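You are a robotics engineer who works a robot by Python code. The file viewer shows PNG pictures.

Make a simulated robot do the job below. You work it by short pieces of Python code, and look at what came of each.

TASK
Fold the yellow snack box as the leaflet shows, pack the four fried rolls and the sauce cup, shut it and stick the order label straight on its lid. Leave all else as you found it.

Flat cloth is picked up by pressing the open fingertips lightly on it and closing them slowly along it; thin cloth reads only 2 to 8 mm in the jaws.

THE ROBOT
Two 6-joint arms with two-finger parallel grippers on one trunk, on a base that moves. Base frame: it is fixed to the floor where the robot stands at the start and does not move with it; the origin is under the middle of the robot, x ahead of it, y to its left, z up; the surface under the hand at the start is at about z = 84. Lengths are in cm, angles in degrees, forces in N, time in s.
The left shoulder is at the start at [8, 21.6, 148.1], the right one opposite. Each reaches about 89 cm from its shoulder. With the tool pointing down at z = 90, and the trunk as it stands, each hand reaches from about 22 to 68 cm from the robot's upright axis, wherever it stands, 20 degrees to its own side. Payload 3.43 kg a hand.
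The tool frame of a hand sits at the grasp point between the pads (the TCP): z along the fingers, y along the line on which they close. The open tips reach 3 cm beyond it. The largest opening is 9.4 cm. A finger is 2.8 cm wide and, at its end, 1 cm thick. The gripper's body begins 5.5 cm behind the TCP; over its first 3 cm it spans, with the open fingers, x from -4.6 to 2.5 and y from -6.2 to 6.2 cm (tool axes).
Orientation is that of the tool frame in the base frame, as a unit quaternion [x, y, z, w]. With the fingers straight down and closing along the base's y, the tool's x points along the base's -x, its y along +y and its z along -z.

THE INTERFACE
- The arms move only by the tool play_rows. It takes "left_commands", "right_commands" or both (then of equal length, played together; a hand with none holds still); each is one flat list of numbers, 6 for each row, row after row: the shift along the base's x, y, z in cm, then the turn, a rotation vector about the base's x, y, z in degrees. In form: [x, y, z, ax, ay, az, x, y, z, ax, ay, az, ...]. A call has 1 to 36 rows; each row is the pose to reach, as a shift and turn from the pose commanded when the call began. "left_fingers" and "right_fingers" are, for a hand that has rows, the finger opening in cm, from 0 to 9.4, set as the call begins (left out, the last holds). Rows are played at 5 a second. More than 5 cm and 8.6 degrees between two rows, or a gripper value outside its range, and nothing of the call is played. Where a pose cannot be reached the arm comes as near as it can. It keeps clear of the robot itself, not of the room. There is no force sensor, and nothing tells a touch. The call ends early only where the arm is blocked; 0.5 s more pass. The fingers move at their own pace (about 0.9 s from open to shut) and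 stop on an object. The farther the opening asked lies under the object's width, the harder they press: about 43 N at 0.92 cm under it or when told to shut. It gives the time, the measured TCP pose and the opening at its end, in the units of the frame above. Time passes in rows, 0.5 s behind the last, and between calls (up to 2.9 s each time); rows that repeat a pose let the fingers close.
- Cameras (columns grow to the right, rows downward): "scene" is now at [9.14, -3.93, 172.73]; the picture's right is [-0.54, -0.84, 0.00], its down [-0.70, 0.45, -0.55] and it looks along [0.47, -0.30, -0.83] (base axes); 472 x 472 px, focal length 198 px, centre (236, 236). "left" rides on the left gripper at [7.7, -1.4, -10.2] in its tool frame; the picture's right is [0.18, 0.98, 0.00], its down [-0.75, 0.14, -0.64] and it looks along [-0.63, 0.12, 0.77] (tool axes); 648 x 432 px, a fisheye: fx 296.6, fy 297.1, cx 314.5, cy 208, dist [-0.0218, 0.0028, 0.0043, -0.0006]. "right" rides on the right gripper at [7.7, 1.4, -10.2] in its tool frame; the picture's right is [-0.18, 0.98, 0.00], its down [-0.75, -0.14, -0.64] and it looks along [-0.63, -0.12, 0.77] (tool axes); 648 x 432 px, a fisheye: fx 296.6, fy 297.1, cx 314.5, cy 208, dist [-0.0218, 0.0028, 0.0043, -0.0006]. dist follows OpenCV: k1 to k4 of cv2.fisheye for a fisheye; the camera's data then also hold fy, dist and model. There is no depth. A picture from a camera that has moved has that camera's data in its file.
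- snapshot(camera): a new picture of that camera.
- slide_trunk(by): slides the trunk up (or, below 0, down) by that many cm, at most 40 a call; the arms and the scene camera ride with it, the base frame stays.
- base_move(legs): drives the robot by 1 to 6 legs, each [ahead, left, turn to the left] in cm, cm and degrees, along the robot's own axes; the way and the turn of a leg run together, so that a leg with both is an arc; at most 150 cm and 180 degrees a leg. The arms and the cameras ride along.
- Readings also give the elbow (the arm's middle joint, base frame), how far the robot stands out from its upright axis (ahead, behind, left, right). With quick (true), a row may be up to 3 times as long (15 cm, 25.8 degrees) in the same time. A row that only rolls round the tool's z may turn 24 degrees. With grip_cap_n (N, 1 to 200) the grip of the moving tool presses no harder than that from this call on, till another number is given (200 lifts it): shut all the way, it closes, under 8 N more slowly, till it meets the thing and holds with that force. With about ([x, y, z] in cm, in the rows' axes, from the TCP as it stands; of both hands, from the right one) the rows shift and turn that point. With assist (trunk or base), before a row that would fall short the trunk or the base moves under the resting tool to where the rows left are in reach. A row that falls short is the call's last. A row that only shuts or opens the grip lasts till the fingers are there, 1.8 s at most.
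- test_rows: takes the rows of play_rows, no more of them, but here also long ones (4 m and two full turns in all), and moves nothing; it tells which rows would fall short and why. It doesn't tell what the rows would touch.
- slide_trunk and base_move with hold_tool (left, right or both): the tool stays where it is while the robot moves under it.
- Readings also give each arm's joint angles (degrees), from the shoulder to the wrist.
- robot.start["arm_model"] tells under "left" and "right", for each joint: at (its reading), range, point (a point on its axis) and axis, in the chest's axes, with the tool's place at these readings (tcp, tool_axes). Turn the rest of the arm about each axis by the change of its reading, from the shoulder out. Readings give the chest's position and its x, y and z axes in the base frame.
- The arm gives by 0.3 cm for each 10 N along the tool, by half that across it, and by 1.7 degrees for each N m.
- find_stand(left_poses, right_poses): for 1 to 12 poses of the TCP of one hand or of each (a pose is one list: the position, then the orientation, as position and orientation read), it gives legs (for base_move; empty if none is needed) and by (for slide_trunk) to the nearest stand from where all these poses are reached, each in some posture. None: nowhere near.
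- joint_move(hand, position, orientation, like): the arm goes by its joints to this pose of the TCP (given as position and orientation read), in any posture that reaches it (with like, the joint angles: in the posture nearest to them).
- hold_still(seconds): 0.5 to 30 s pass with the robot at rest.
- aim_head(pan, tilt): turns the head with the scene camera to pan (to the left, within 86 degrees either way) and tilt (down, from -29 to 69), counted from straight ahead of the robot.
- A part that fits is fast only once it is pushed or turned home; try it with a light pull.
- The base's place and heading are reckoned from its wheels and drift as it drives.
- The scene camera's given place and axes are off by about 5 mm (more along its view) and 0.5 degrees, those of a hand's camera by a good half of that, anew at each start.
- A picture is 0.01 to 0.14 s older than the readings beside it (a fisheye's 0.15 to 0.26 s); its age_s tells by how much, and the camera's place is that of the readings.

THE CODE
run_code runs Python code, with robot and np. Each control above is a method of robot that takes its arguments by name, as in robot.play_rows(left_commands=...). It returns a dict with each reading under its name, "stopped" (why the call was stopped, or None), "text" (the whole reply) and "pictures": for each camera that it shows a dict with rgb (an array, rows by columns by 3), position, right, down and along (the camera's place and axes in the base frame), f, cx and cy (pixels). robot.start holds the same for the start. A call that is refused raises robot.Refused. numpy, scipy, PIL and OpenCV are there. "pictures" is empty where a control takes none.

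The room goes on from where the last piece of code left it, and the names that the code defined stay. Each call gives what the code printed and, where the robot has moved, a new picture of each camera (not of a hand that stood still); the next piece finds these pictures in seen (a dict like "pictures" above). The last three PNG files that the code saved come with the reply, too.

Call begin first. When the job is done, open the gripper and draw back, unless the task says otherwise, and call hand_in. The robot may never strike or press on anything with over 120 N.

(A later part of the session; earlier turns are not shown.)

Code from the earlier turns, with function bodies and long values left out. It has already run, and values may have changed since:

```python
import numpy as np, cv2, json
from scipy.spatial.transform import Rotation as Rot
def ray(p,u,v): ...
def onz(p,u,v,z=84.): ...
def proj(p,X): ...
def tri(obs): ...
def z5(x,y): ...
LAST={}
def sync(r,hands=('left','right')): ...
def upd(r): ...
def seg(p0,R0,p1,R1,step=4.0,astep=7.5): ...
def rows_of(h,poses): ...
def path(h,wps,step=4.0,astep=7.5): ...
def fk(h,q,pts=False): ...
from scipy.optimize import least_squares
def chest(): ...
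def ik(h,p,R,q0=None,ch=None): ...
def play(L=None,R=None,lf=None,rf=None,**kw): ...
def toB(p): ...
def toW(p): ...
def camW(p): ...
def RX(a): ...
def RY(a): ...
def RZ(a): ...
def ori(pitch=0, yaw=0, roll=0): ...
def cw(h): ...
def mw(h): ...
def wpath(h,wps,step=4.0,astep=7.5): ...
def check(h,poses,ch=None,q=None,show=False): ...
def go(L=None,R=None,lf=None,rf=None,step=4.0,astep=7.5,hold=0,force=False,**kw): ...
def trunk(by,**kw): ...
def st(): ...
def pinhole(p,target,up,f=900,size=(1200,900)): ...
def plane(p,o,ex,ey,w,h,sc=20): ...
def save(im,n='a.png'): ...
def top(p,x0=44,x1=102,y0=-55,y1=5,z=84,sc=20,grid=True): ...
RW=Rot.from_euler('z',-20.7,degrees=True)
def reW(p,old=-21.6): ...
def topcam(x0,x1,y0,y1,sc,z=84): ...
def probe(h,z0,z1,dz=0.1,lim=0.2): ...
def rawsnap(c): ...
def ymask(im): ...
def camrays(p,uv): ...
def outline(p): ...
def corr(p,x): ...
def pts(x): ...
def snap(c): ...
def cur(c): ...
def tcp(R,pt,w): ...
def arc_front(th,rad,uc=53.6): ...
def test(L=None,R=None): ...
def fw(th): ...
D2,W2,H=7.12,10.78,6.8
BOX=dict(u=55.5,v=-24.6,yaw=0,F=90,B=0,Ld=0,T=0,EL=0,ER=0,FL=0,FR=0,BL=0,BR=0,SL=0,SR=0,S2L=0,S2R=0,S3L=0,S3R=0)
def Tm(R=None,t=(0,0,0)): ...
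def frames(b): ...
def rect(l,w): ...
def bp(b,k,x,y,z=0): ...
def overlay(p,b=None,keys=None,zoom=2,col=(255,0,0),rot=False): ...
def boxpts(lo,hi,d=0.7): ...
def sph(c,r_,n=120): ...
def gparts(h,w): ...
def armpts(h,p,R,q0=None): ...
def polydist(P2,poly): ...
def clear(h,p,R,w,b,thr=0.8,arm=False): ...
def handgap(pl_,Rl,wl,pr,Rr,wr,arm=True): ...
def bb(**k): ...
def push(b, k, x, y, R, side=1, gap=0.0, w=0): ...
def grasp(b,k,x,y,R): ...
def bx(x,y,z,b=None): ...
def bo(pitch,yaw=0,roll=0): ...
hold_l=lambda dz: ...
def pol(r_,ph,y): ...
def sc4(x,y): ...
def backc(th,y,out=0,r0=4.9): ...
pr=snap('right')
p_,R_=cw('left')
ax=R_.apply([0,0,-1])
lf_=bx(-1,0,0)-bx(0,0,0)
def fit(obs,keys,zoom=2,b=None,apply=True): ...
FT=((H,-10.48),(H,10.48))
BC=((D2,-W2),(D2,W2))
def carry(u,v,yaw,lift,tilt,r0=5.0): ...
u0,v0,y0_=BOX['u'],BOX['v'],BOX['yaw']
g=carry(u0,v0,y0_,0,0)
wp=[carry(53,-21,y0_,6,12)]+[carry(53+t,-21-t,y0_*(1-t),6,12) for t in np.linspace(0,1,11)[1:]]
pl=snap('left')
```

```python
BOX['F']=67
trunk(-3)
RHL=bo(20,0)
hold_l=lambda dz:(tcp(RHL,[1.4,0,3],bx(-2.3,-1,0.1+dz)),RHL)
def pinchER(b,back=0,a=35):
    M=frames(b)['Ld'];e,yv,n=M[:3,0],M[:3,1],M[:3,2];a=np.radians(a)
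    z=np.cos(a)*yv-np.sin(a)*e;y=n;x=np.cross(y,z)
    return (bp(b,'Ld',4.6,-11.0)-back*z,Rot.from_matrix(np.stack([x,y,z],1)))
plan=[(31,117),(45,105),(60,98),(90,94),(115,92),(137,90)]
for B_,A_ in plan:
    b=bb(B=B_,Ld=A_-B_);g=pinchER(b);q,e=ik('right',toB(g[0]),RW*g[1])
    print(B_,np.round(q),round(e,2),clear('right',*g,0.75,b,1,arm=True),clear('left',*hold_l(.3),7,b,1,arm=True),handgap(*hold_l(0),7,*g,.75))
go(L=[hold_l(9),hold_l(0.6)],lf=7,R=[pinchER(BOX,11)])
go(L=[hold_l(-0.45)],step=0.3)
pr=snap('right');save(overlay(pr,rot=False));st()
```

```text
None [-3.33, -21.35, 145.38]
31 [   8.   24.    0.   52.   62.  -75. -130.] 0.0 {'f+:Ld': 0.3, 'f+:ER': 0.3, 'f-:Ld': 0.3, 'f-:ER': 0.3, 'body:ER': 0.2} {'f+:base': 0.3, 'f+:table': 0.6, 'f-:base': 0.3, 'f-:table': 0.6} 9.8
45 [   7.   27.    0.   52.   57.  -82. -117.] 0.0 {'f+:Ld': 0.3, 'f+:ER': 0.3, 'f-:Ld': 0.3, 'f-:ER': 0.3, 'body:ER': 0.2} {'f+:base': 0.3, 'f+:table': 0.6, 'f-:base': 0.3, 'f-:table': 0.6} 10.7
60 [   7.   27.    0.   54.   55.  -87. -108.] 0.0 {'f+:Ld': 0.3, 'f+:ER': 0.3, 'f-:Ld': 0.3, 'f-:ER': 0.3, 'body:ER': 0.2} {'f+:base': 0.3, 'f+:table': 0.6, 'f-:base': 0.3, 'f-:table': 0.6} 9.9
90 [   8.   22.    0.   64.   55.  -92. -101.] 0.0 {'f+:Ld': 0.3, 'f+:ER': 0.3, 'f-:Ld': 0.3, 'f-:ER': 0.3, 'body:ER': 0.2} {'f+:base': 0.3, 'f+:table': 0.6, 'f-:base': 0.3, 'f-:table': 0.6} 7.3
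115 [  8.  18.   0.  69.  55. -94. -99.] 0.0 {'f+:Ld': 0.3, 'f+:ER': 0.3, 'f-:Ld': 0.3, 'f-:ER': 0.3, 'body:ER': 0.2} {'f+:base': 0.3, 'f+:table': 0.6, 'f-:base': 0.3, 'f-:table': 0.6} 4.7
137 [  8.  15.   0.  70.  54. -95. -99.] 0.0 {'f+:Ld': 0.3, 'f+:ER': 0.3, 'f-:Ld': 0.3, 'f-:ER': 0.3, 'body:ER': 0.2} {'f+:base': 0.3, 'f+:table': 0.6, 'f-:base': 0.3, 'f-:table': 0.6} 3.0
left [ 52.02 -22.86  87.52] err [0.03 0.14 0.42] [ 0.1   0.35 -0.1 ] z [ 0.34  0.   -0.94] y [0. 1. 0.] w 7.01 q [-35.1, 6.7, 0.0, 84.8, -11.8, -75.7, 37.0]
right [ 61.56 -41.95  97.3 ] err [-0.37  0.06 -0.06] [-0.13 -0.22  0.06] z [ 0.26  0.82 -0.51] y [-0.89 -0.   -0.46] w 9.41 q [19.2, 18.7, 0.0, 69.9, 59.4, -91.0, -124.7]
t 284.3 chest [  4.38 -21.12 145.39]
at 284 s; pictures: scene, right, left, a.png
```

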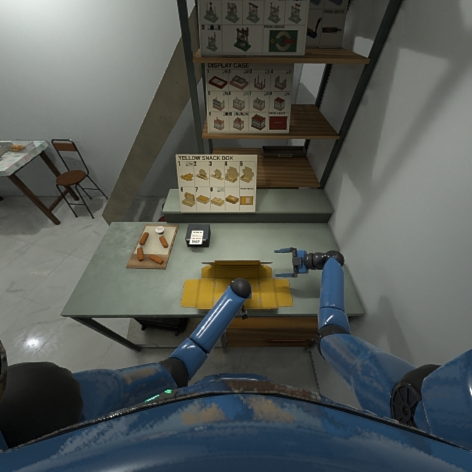

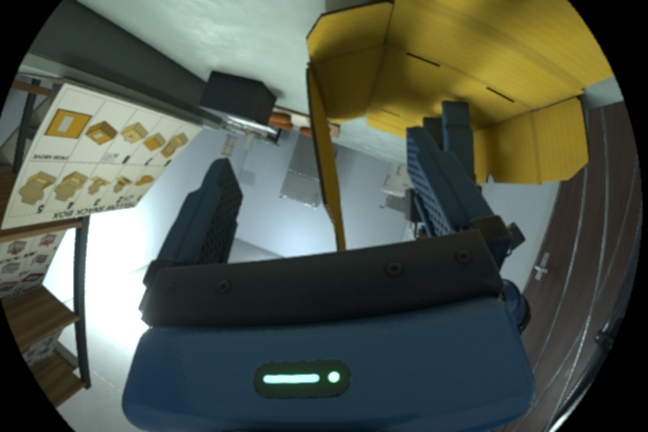

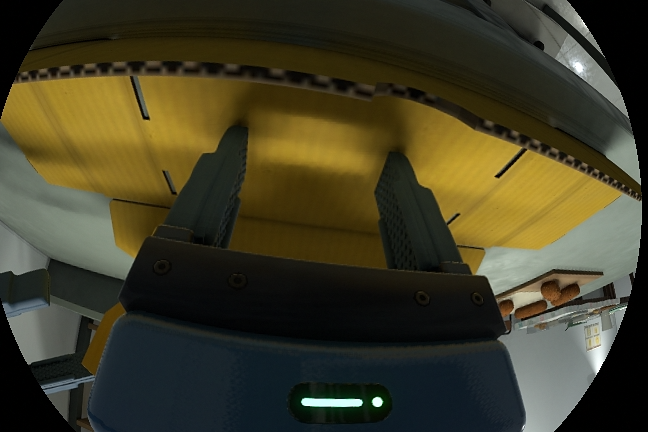

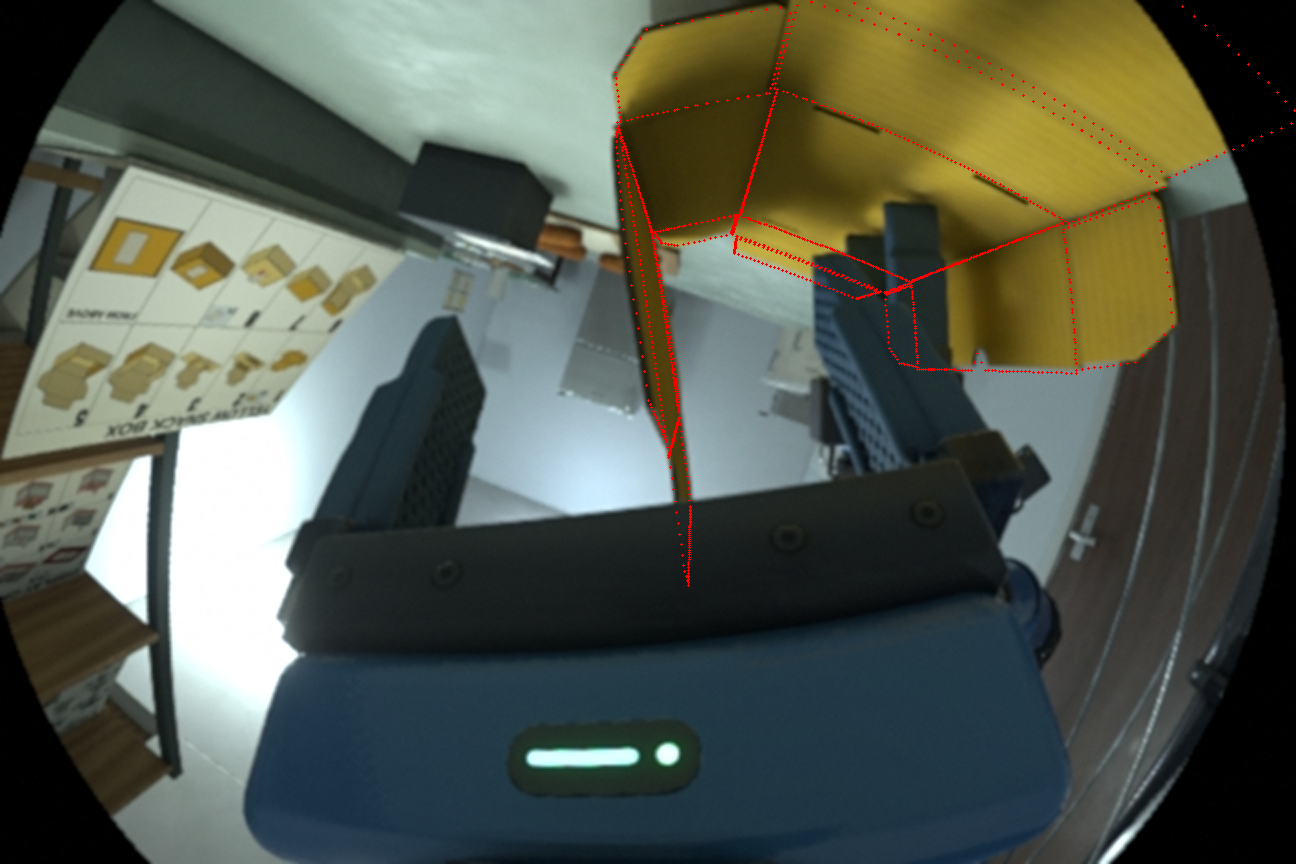

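```python
go(R=[pinchER(BOX,0.4)],rf=3.5,step=1.5)
go(R=[pinchER(BOX,0.4)],rf=0,hold=6,grip_cap_n=15)
print(LAST['right_grip_width'])
PB=[x[0] for x in plan];PA=[x[1] for x in plan]
def lidp(B_): 
    A_=np.interp(B_,PB,PA);return bb(B=B_,Ld=A_-B_)
for rng in (range(34,61,3),range(63,91,3)):
    go(R=[pinchER(lidp(t),0.4) for t in rng],step=1,astep=3);st()
pr=snap('right');save(overlay(pr,lidp(90)));save(overlay(snap('left'),lidp(90)),'b.png')
```

```text
0.65
left [ 51.76 -22.94  87.61] err [-0.23  0.06  0.51] [0.03 0.58 0.02] z [ 0.33  0.   -0.94] y [-0.  1.  0.] w 6.99 q [-35.1, 6.7, 0.0, 84.9, -11.7, -75.9, 37.0]
right [ 64.29 -33.49  94.88] err [ 0.31 -0.16  0.19] [-0.73 -1.67 -0.54] z [ 0.11  0.81 -0.57] y [-0.98  0.01 -0.18] w 0.68 q [7.5, 26.0, 0.0, 56.8, 55.1, -86.1, -109.1]
t 292.3 chest [  4.51 -21.04 145.21]
left [ 51.82 -22.84  87.45] err [-0.17  0.16  0.35] [0.14 0.6  0.04] z [ 0.33  0.   -0.94] y [-0.  1.  0.] w 6.98 q [-35.1, 6.6, 0.0, 84.9, -11.7, -75.9, 37.0]
right [ 60.98 -33.55  96.11] err [ 0.19 -0.22  0.34] [-0.93 -1.43 -0.45] z [ 0.06  0.81 -0.58] y [-1.    0.01 -0.09] w 0.66 q [8.0, 21.1, 0.0, 66.9, 54.0, -92.5, -100.9]
t 294.6 chest [  4.43 -21.26 145.19]
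at 295 s; pictures: scene, right, a.png, b.png
```

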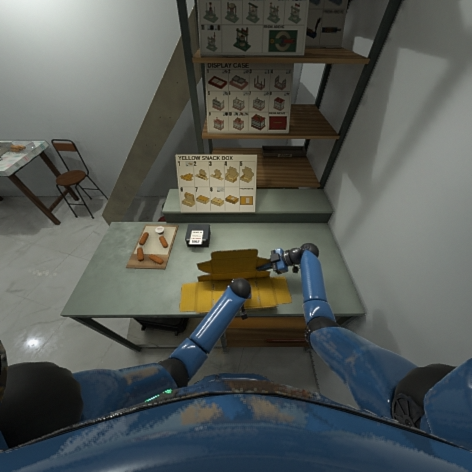

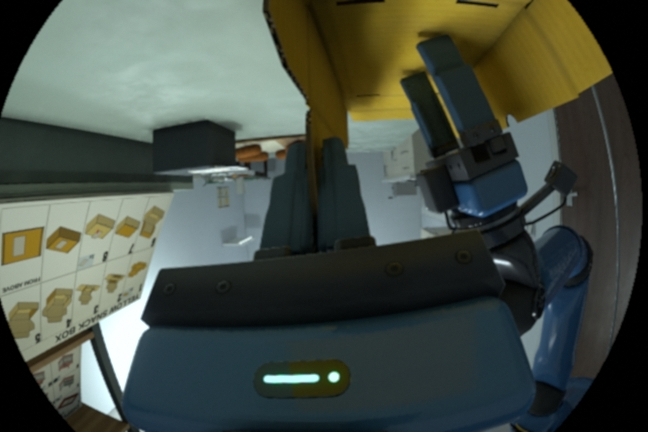

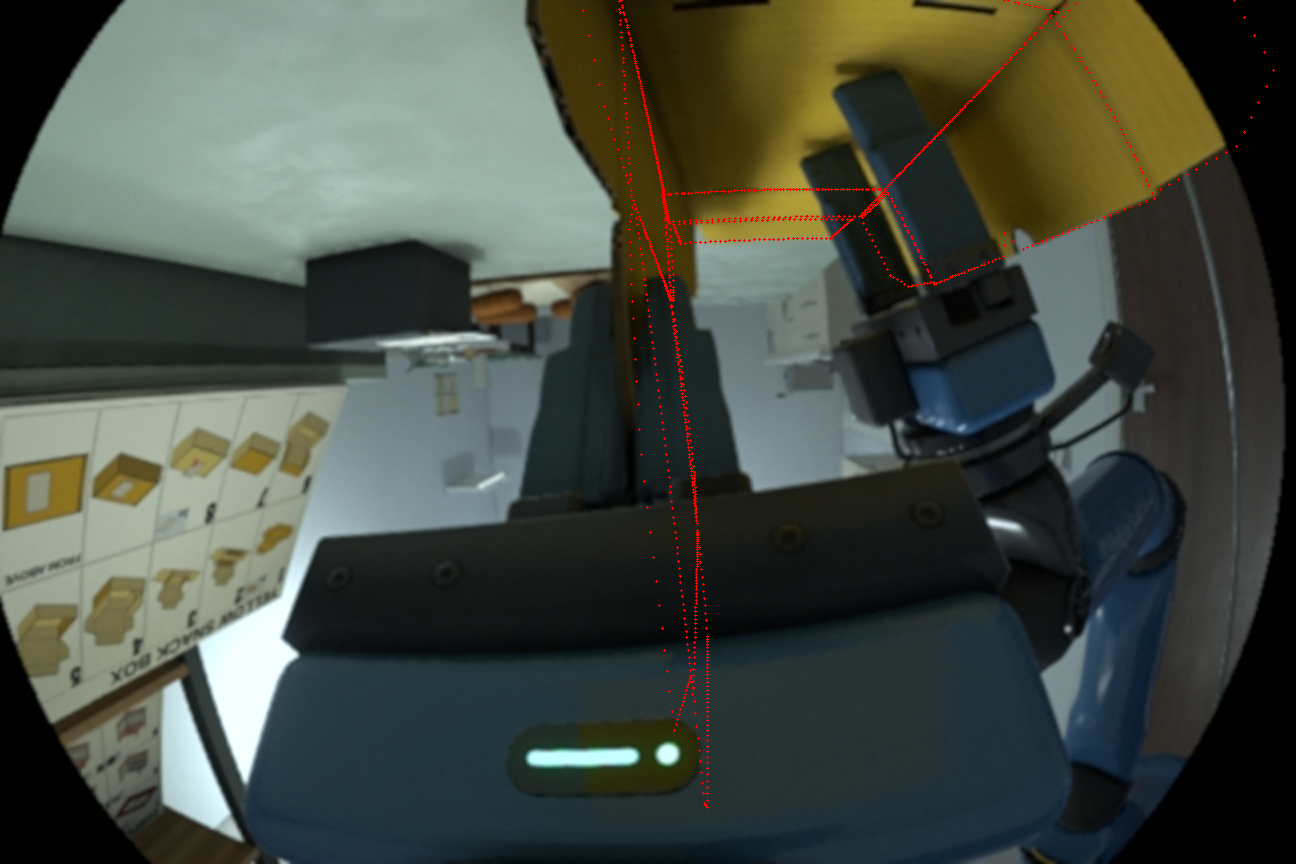

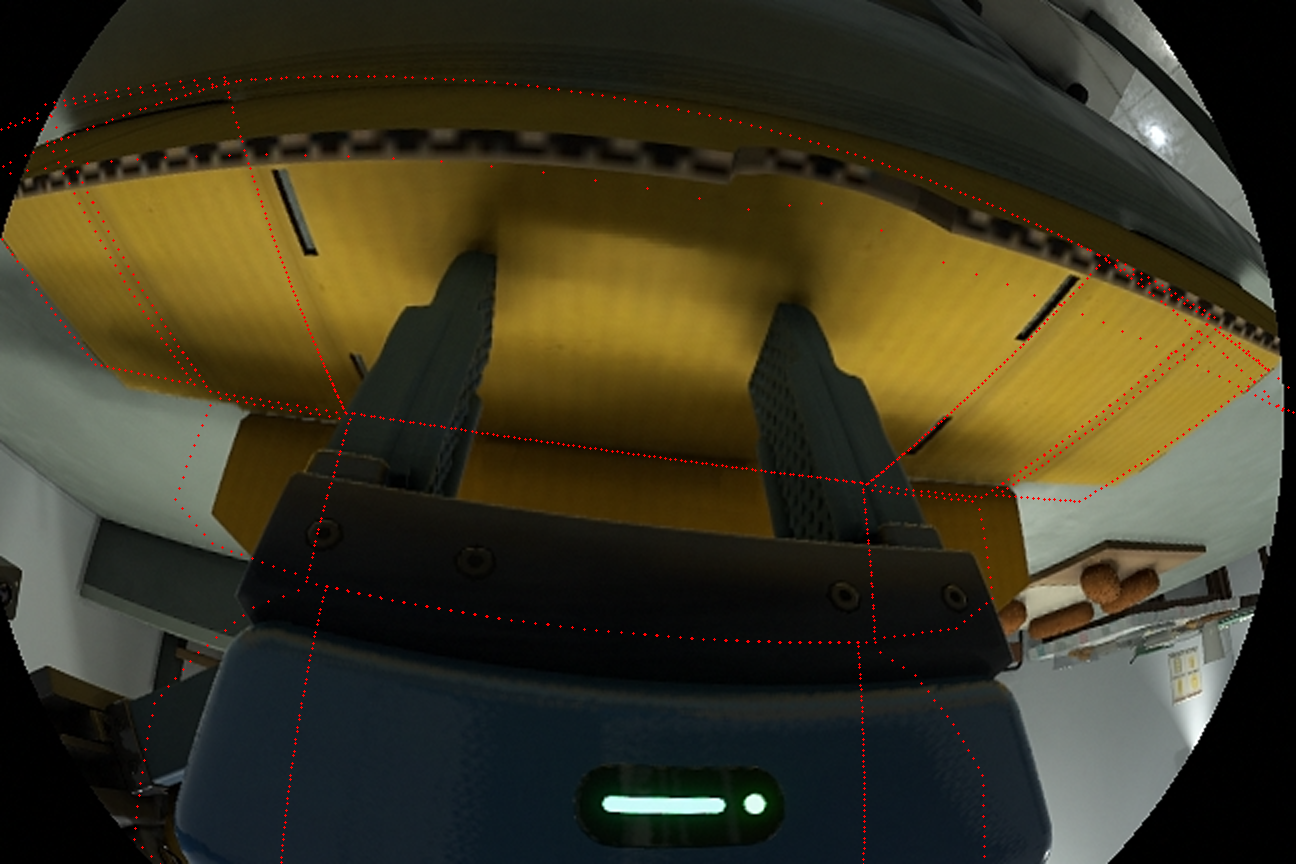

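```python
pl=snap('left')
b=fit([(pl,'base',-2.27,10.2,1020,338),(pl,'base',-5.25,10.2,1075,280),(pl,'base',2.27,10.2,949,418),(pl,'base',-2.27,-10.2,311,254),(pl,'base',-5.25,-10.2,279,170),(pl,'base',2.27,-10.2,354,354),(pl,'base',*BC,600,452),(pl,'BR',6.7,5,213,510),(pl,'BR',6.7,.7,240,424),(pl,'BL',6.7,-.7,1017,495),(pl,'F',*FT,500,143),
 (pr,'base',5.25,-10.2,674,7),(pr,'base',-2.27,-10.2,914,3),(pr,'B',H,-10.2,617,213),(pr,'B',H,10.48,688,295)],['u','v','yaw','B','F'],b=lidp(90),apply=False)
save(overlay(pl,b));save(overlay(pr,b),'b.png')
```

```text
{'u': 53.83, 'v': -21.37, 'yaw': 4.24, 'B': 90.19, 'F': 64.69} res [ 0.7  1.6  0.9 -1.5  0.3 -0.5 -0.2 -0.2 -0.7 -1.5 -0.4 -0.9  1.7 -1.8  2.5  0.7 -1.2 -1.2  1.8  0.  -4.4  1.3 -6.5  0.   0.2 -0.5 -0.5  3. ]
at 295 s; pictures: a.png, b.png
```

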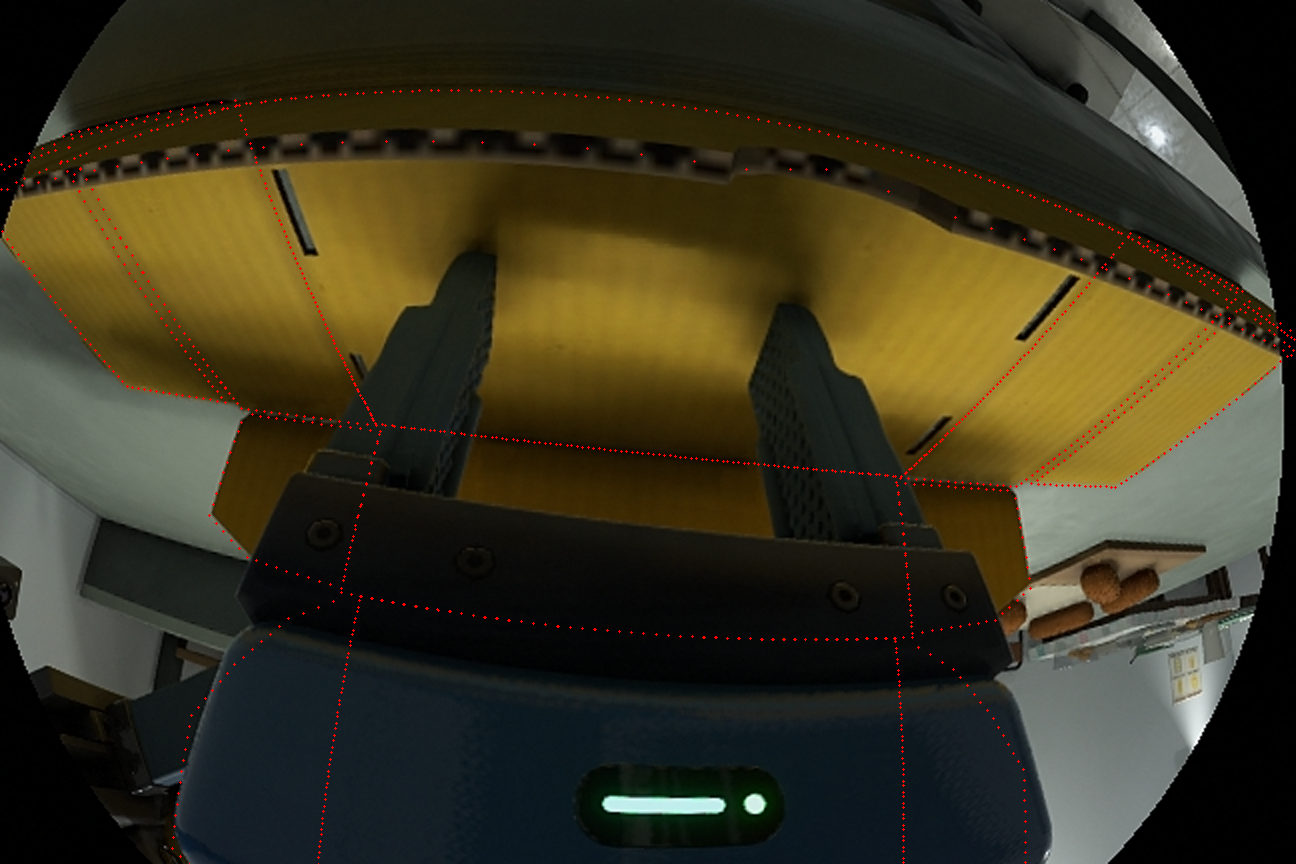

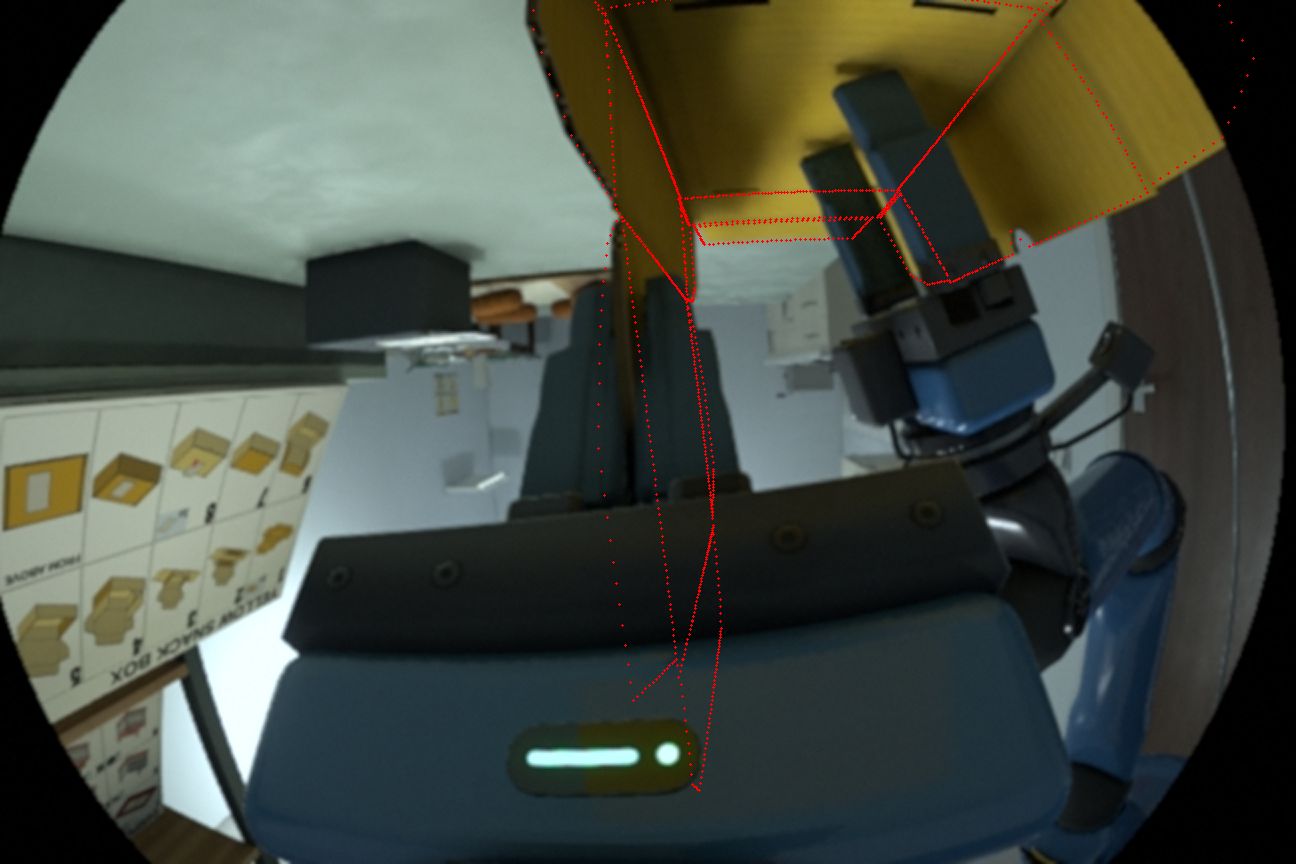

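```python
PA=[117,105,98,94,90,86]
go(L=[hold_l(-0.6)],step=0.3)
for rng in (range(93,115,3),range(117,139,3)):
    go(R=[pinchER(lidp(t),0.4) for t in rng],step=1,astep=3);st()
b2=dict(b);b2.update(B=138,Ld=-46)
pr=snap('right');pl=snap('left');save(overlay(pr,b2));save(overlay(pl,b2),'b.png')
```

```text
left [ 51.81 -22.81  87.44] err [-0.18  0.19  0.49] [ 0.21  0.37 -0.08] z [ 0.34  0.   -0.94] y [0. 1. 0.] w 6.96 q [-35.0, 6.6, 0.0, 84.9, -11.7, -75.7, 37.0]
right [ 58.49 -33.76  95.33] err [ 0.15 -0.43  0.14] [-1.14 -1.4  -0.2 ] z [ 0.02  0.81 -0.59] y [-1.    0.   -0.03] w 0.66 q [8.4, 18.4, 0.0, 70.0, 53.4, -95.4, -97.8]
t 297.0 chest [  4.35 -21.2  145.31]
left [ 51.81 -22.81  87.44] err [-0.18  0.19  0.49] [ 0.21  0.37 -0.08] z [ 0.34  0.   -0.94] y [0. 1. 0.] w 6.96 q [-35.0, 6.6, 0.0, 85.0, -11.7, -75.8, 37.0]
right [ 56.7  -33.82  93.8 ] err [ 0.3  -0.49  0.28] [-0.97 -1.76 -0.44] z [-0.02  0.81 -0.59] y [-1.    0.01  0.04] w 0.67 q [8.9, 16.7, 0.0, 69.5, 53.1, -96.3, -96.6]
t 299.1 chest [  4.41 -21.21 145.31]
at 299 s; pictures: scene, right, a.png, b.png
```

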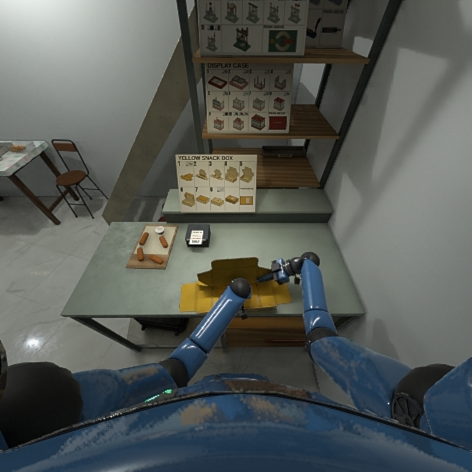

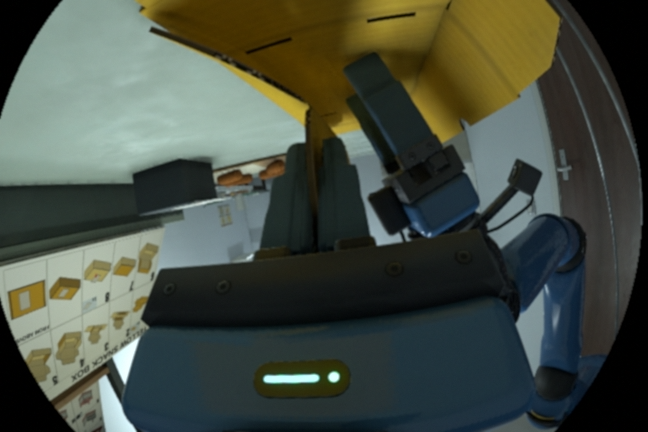

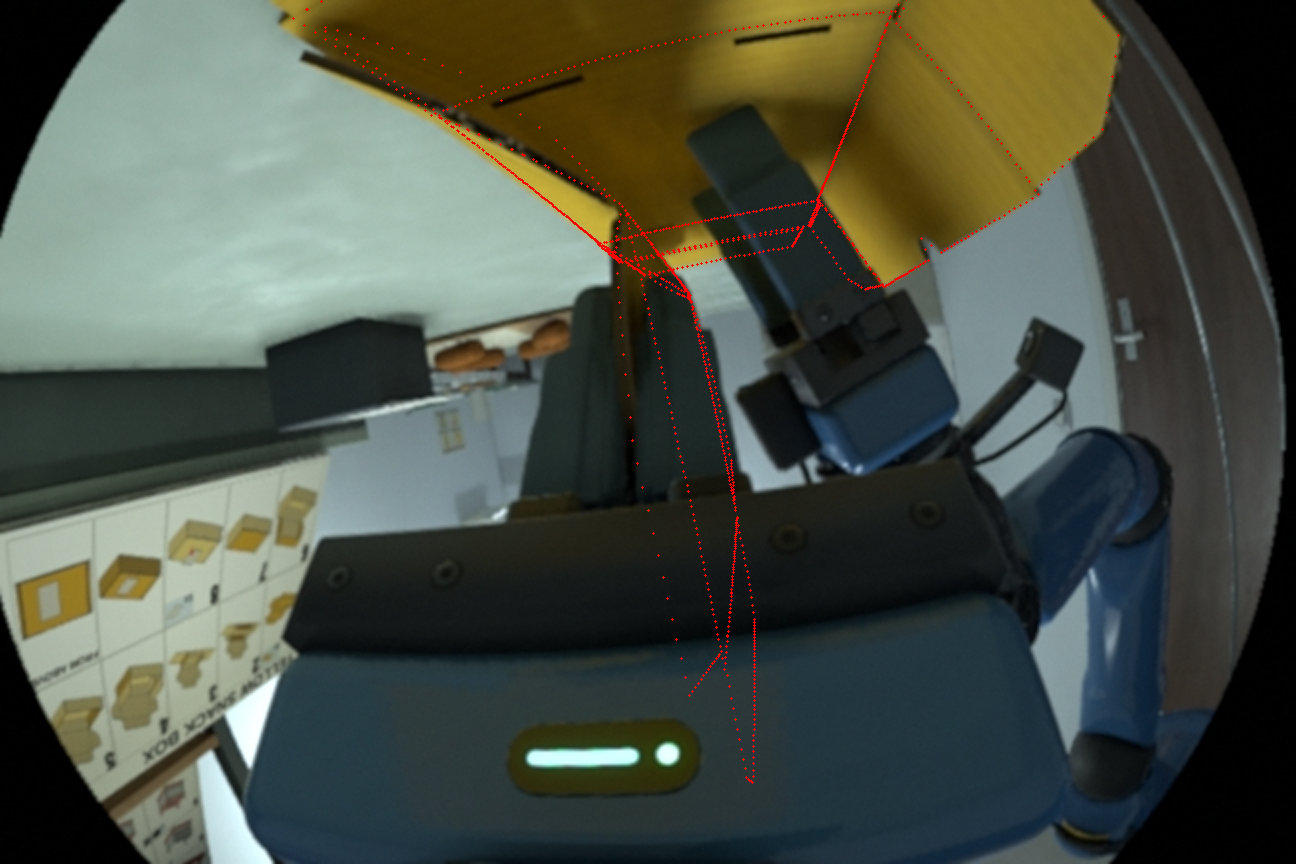

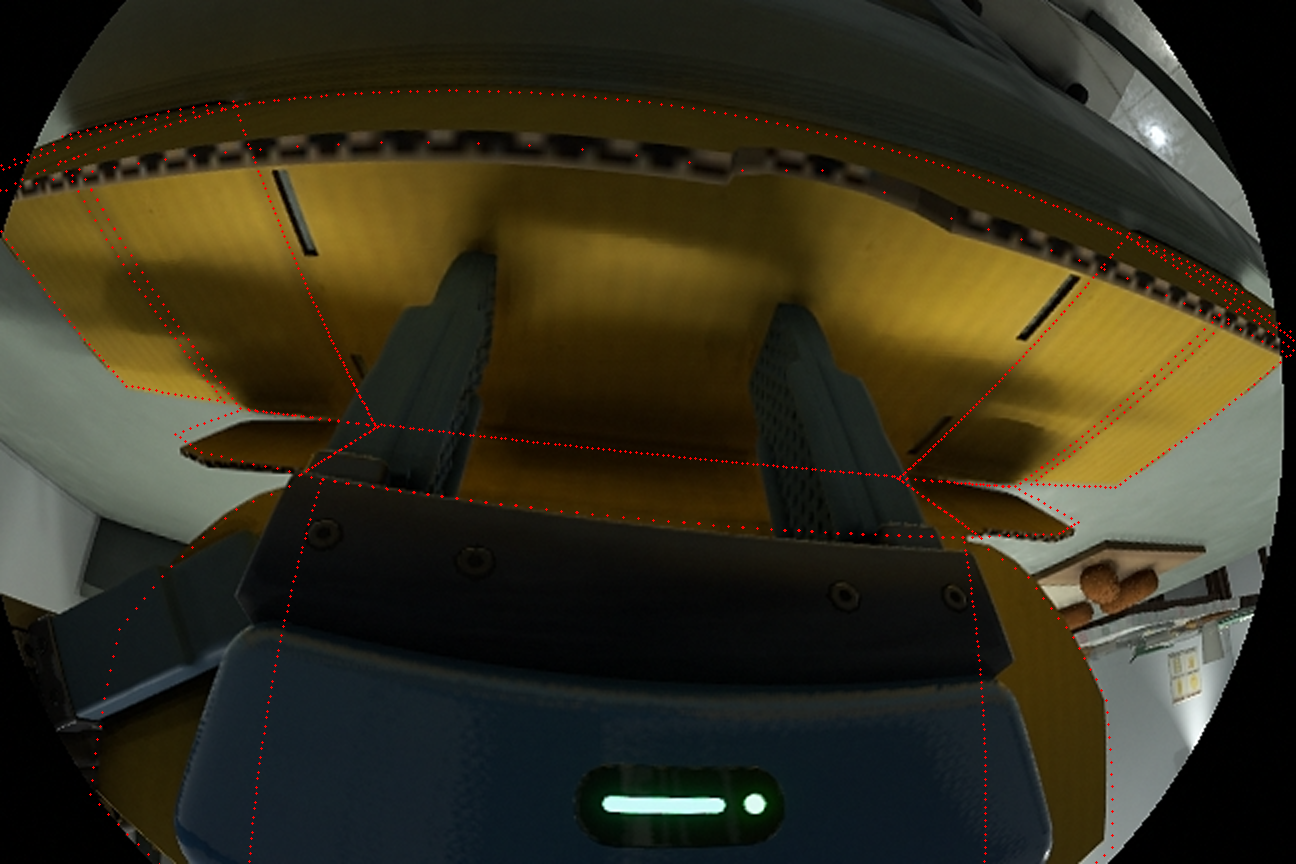

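```python
upd(robot.hold_still(seconds=5))
go(R=[pinchER(bb(B=t,Ld=88-t),0.4) for t in range(135,95,-4)],step=1,astep=3);st()
go(R=[(None,None)],rf=9.4,hold=5)
go(R=[(cw('right')[0]-cw('right')[1].apply([0,0,11]),None)],step=2)
BOX.update(b);BOX.update(B=90,Ld=0)
pr=snap('right');save(overlay(pr));save(overlay(snap('scene'),zoom=4)[700:1600,500:1500],'b.png')
```

```text
left [ 51.75 -22.82  87.55] err [-0.24  0.18  0.6 ] [0.08 0.23 0.12] z [ 0.34  0.   -0.94] y [-0.  1.  0.] w 6.96 q [-35.0, 6.6, 0.0, 84.8, -11.8, -75.7, 37.1]
right [ 59.96 -33.49  95.76] err [-0.27 -0.16  0.07] [-0.9  -0.24  0.12] z [-0.02  0.81 -0.59] y [-1.   -0.    0.03] w 0.66 q [7.9, 22.5, 0.0, 64.3, 53.4, -96.2, -96.2]
t 306.9 chest [  4.33 -21.25 145.25]
at 311 s; pictures: scene, right, a.png, b.png
```

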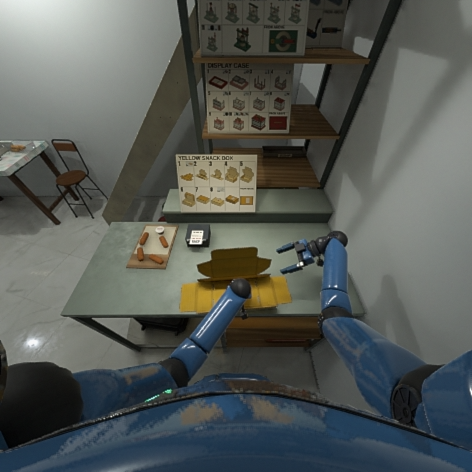

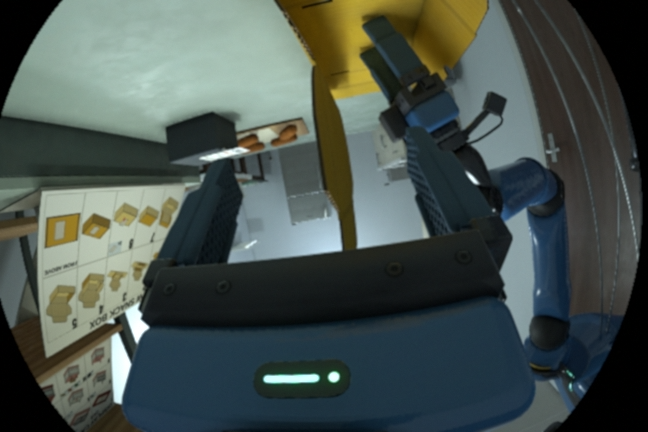

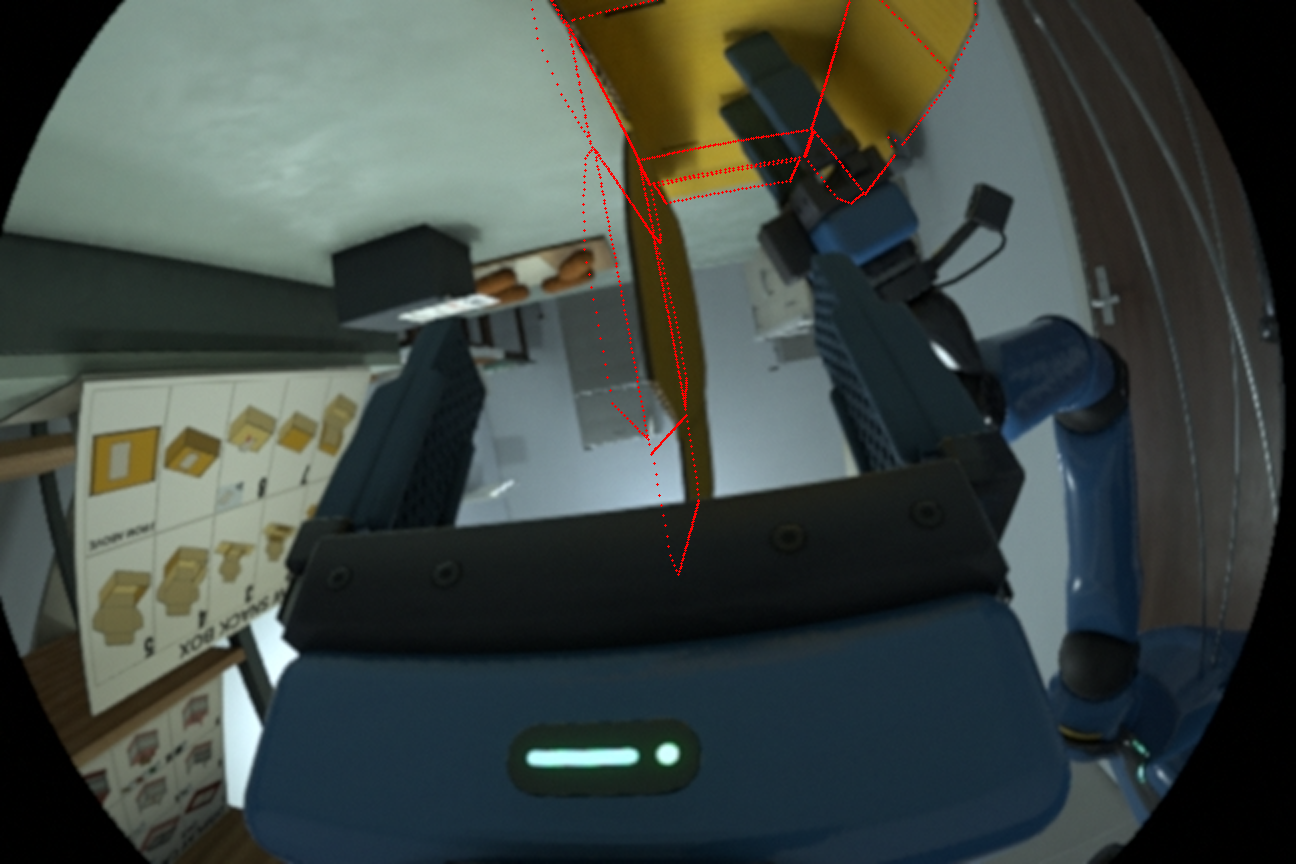

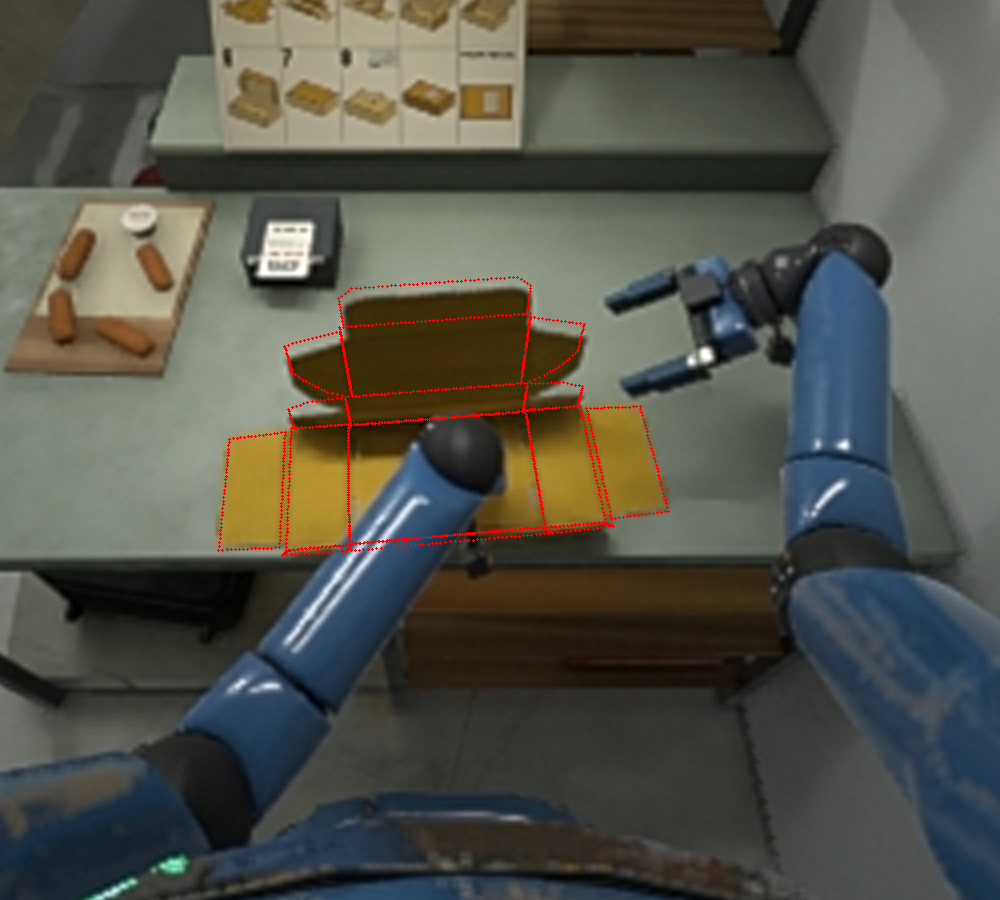

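```python
BOX.update(B=103,Ld=-13)
fit([(pr,'B',H,-10.2,629,140),(pr,'ER',5.85,11.3,648,400),(pr,'Ld',13.95,-9.7,682,440),(pr,'EL',5.85,-11.3,706,370)],['B','Ld'])
RHL=bo(25,-90)
hold_l=lambda dz:(tcp(RHL,[1.4,0,3],bx(0,1.5,0.1+dz)),RHL)
RF=bo(50,30)
wp=[push(bb(F=65),'F',4.5,1.5,RF,gap=3)]+[push(bb(F=t),'F',5.0,1.5,RF) for t in range(65,136,10)]
for (p_,R_),t in zip(wp,[65]+list(range(65,136,10))):
    print(t,p_,clear('right',p_,R_,0,bb(F=t)),clear('left',*hold_l(.3),0,bb(F=t)),handgap(*hold_l(0),0,p_,R_,0),np.round(ik('right',toB(p_),RW*R_)[0]))
test(R=[([50,-44,99],ori(30,50)),([40,-32,95],ori(40,35)),wp[0],wp[1]])
```

```text
{'B': 103.75, 'Ld': -14.89} res [-1.4 -3.4  1.9 -5.1 -1.   2.3 -2.1  1.4]
65 [ 38.77 -25.14  88.16] {} {'f+:base': 0.3, 'f+:table': 0.6, 'f-:base': 0.3, 'f-:table': 0.6, 'body:Ld': 0.4} 10.1 [-33. -28.   0. 106.   3. -28.  -3.]
65 [ 41.27 -24.96  89.88] {'f+:F': 0.5, 'f-:F': 0.0} {'f+:base': 0.3, 'f+:table': 0.6, 'f-:base': 0.3, 'f-:table': 0.6, 'body:Ld': 0.4} 7.3 [-30. -26.   0. 108.   8. -32. -10.]
75 [ 42.08 -24.9   90.49] {'f+:F': 0.5, 'f-:F': 0.0} {'f+:base': 0.3, 'f+:table': 0.6, 'f-:base': 0.3, 'f-:table': 0.6, 'body:Ld': 0.4} 6.4 [-29. -25.   0. 108.   9. -34. -11.]
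85 [ 43.03 -24.83  90.93] {'f+:F': 0.5, 'f-:F': 0.0} {'f+:base': 0.3, 'f+:table': 0.6, 'f-:base': 0.3, 'f-:table': 0.6, 'body:Ld': 0.4} 5.4 [-27. -24.   0. 108.  10. -35. -13.]
95 [ 44.08 -24.75  91.17] {'f+:F': 0.5, 'f-:F': 0.0} {'f+:base': 0.3, 'f+:table': 0.6, 'f-:base': 0.3, 'f-:table': 0.6, 'body:Ld': 0.4} 4.6 [-26. -22.   0. 108.  11. -37. -14.]
105 [ 45.19 -24.67  91.19] {'f+:F': 0.5, 'f-:F': 0.0} {'f+:base': 0.3, 'f+:table': 0.6, 'f-:base': 0.3, 'f-:table': 0.6, 'body:Ld': 0.4} 4.0 [-25. -21.   0. 107.  12. -37. -16.]
115 [ 46.3  -24.58  90.96] {'f+:F': 0.5, 'f-:F': 0.0} {'f+:base': 0.3, 'f+:table': 0.6, 'f-:base': 0.3, 'f-:table': 0.6, 'body:Ld': 0.4} 3.7 [-24. -19.   0. 105.  13. -38. -17.]
125 [ 47.35 -24.51  90.49] {'f+:F': 0.4, 'f-:F': 0.0} {'f+:base': 0.3, 'f+:table': 0.6, 'f-:base': 0.3, 'f-:table': 0.6, 'body:Ld': 0.4} 3.2 [-24. -17.   0. 103.  15. -37. -19.]
135 [ 47.99 -24.46  90.1 ] {'f+:F': 0.4, 'f-:F': 0.0} {'f+:base': 0.3, 'f+:table': 0.6, 'f-:base': 0.3, 'f-:table': 0.6, 'body:Ld': 0.4} 2.6 [-23. -16.   0. 102.  15. -37. -20.]
every row is in reach
at 311 s; pictures: scene
```

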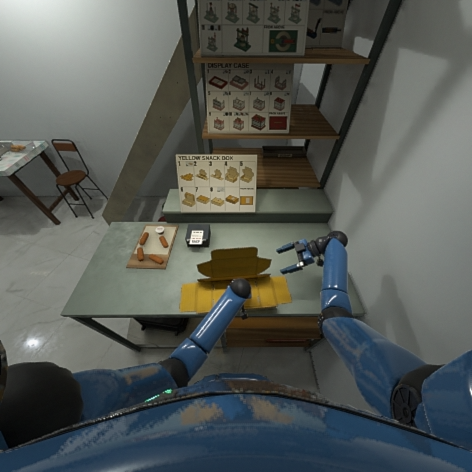

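```python
hold_l=lambda dz:(tcp(RHL,[1.4,0,3],bx(0.2,1.2,0.1+dz)),RHL)
RF=bo(50,38)
wp=[push(bb(F=62),'F',4.5,0.5,RF,gap=3)]+[push(bb(F=t),'F',5.0,0.5,RF) for t in range(62,128,5)]
print(handgap(*hold_l(0),3,*wp[-1],0),clear('left',*hold_l(.3),3,bb(F=130)))
go(L=[(cw('left')[0]+[0,0,1],None),(bx(-3,1,14),bo(15,0))],step=2)
go(L=[(bx(-4,3,14),bo(15,-45)),(bx(-3,3,14),bo(15,-90)),hold_l(9),hold_l(0.6)],lf=3,R=[([50,-44,99],ori(30,50)),([40,-32,95],ori(42,40))],rf=0)
go(L=[hold_l(-0.55)],step=0.3)
go(R=[wp[0]])
go(R=wp[1:],step=0.7,hold=13);st()
a=snap('right')
go(R=[wp[-5],wp[-8],(wp[-8][0]+[-4,-2,2],None),([42,-44,97],ori(32,60)),([48,-44,95],ori(32,90))],rf=9.4)
pr=snap('right');save(overlay(pr,bb(F=90)));save(overlay(a,bb(F=127)),'b.png')
```

```text
1.4 {'f+:base': 0.3, 'f+:table': 0.6, 'f-:base': 0.3, 'f-:F': 0.1, 'f-:table': 0.6, 'body:Ld': 0.2}
left [ 53.86 -20.06  87.65] err [-0.08  0.1   0.64] [ 0.14 -0.32 -0.13] z [ 0.04 -0.42 -0.91] y [1.   0.07 0.01] w 3.0 q [-15.5, 11.0, 0.0, 78.0, 23.5, -80.4, -72.1]
right [ 46.99 -23.66  90.47] err [-0.53  0.1  -0.02] [-0.06  0.15  0.21] z [ 0.56  0.52 -0.64] y [-0.67  0.74  0.  ] w 0.01 q [-20.7, -16.1, 0.0, 102.6, 25.8, -41.9, -34.6]
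t 326.9 chest [  4.31 -21.14 145.35]
at 330 s; pictures: scene, right, left, a.png, b.png
```

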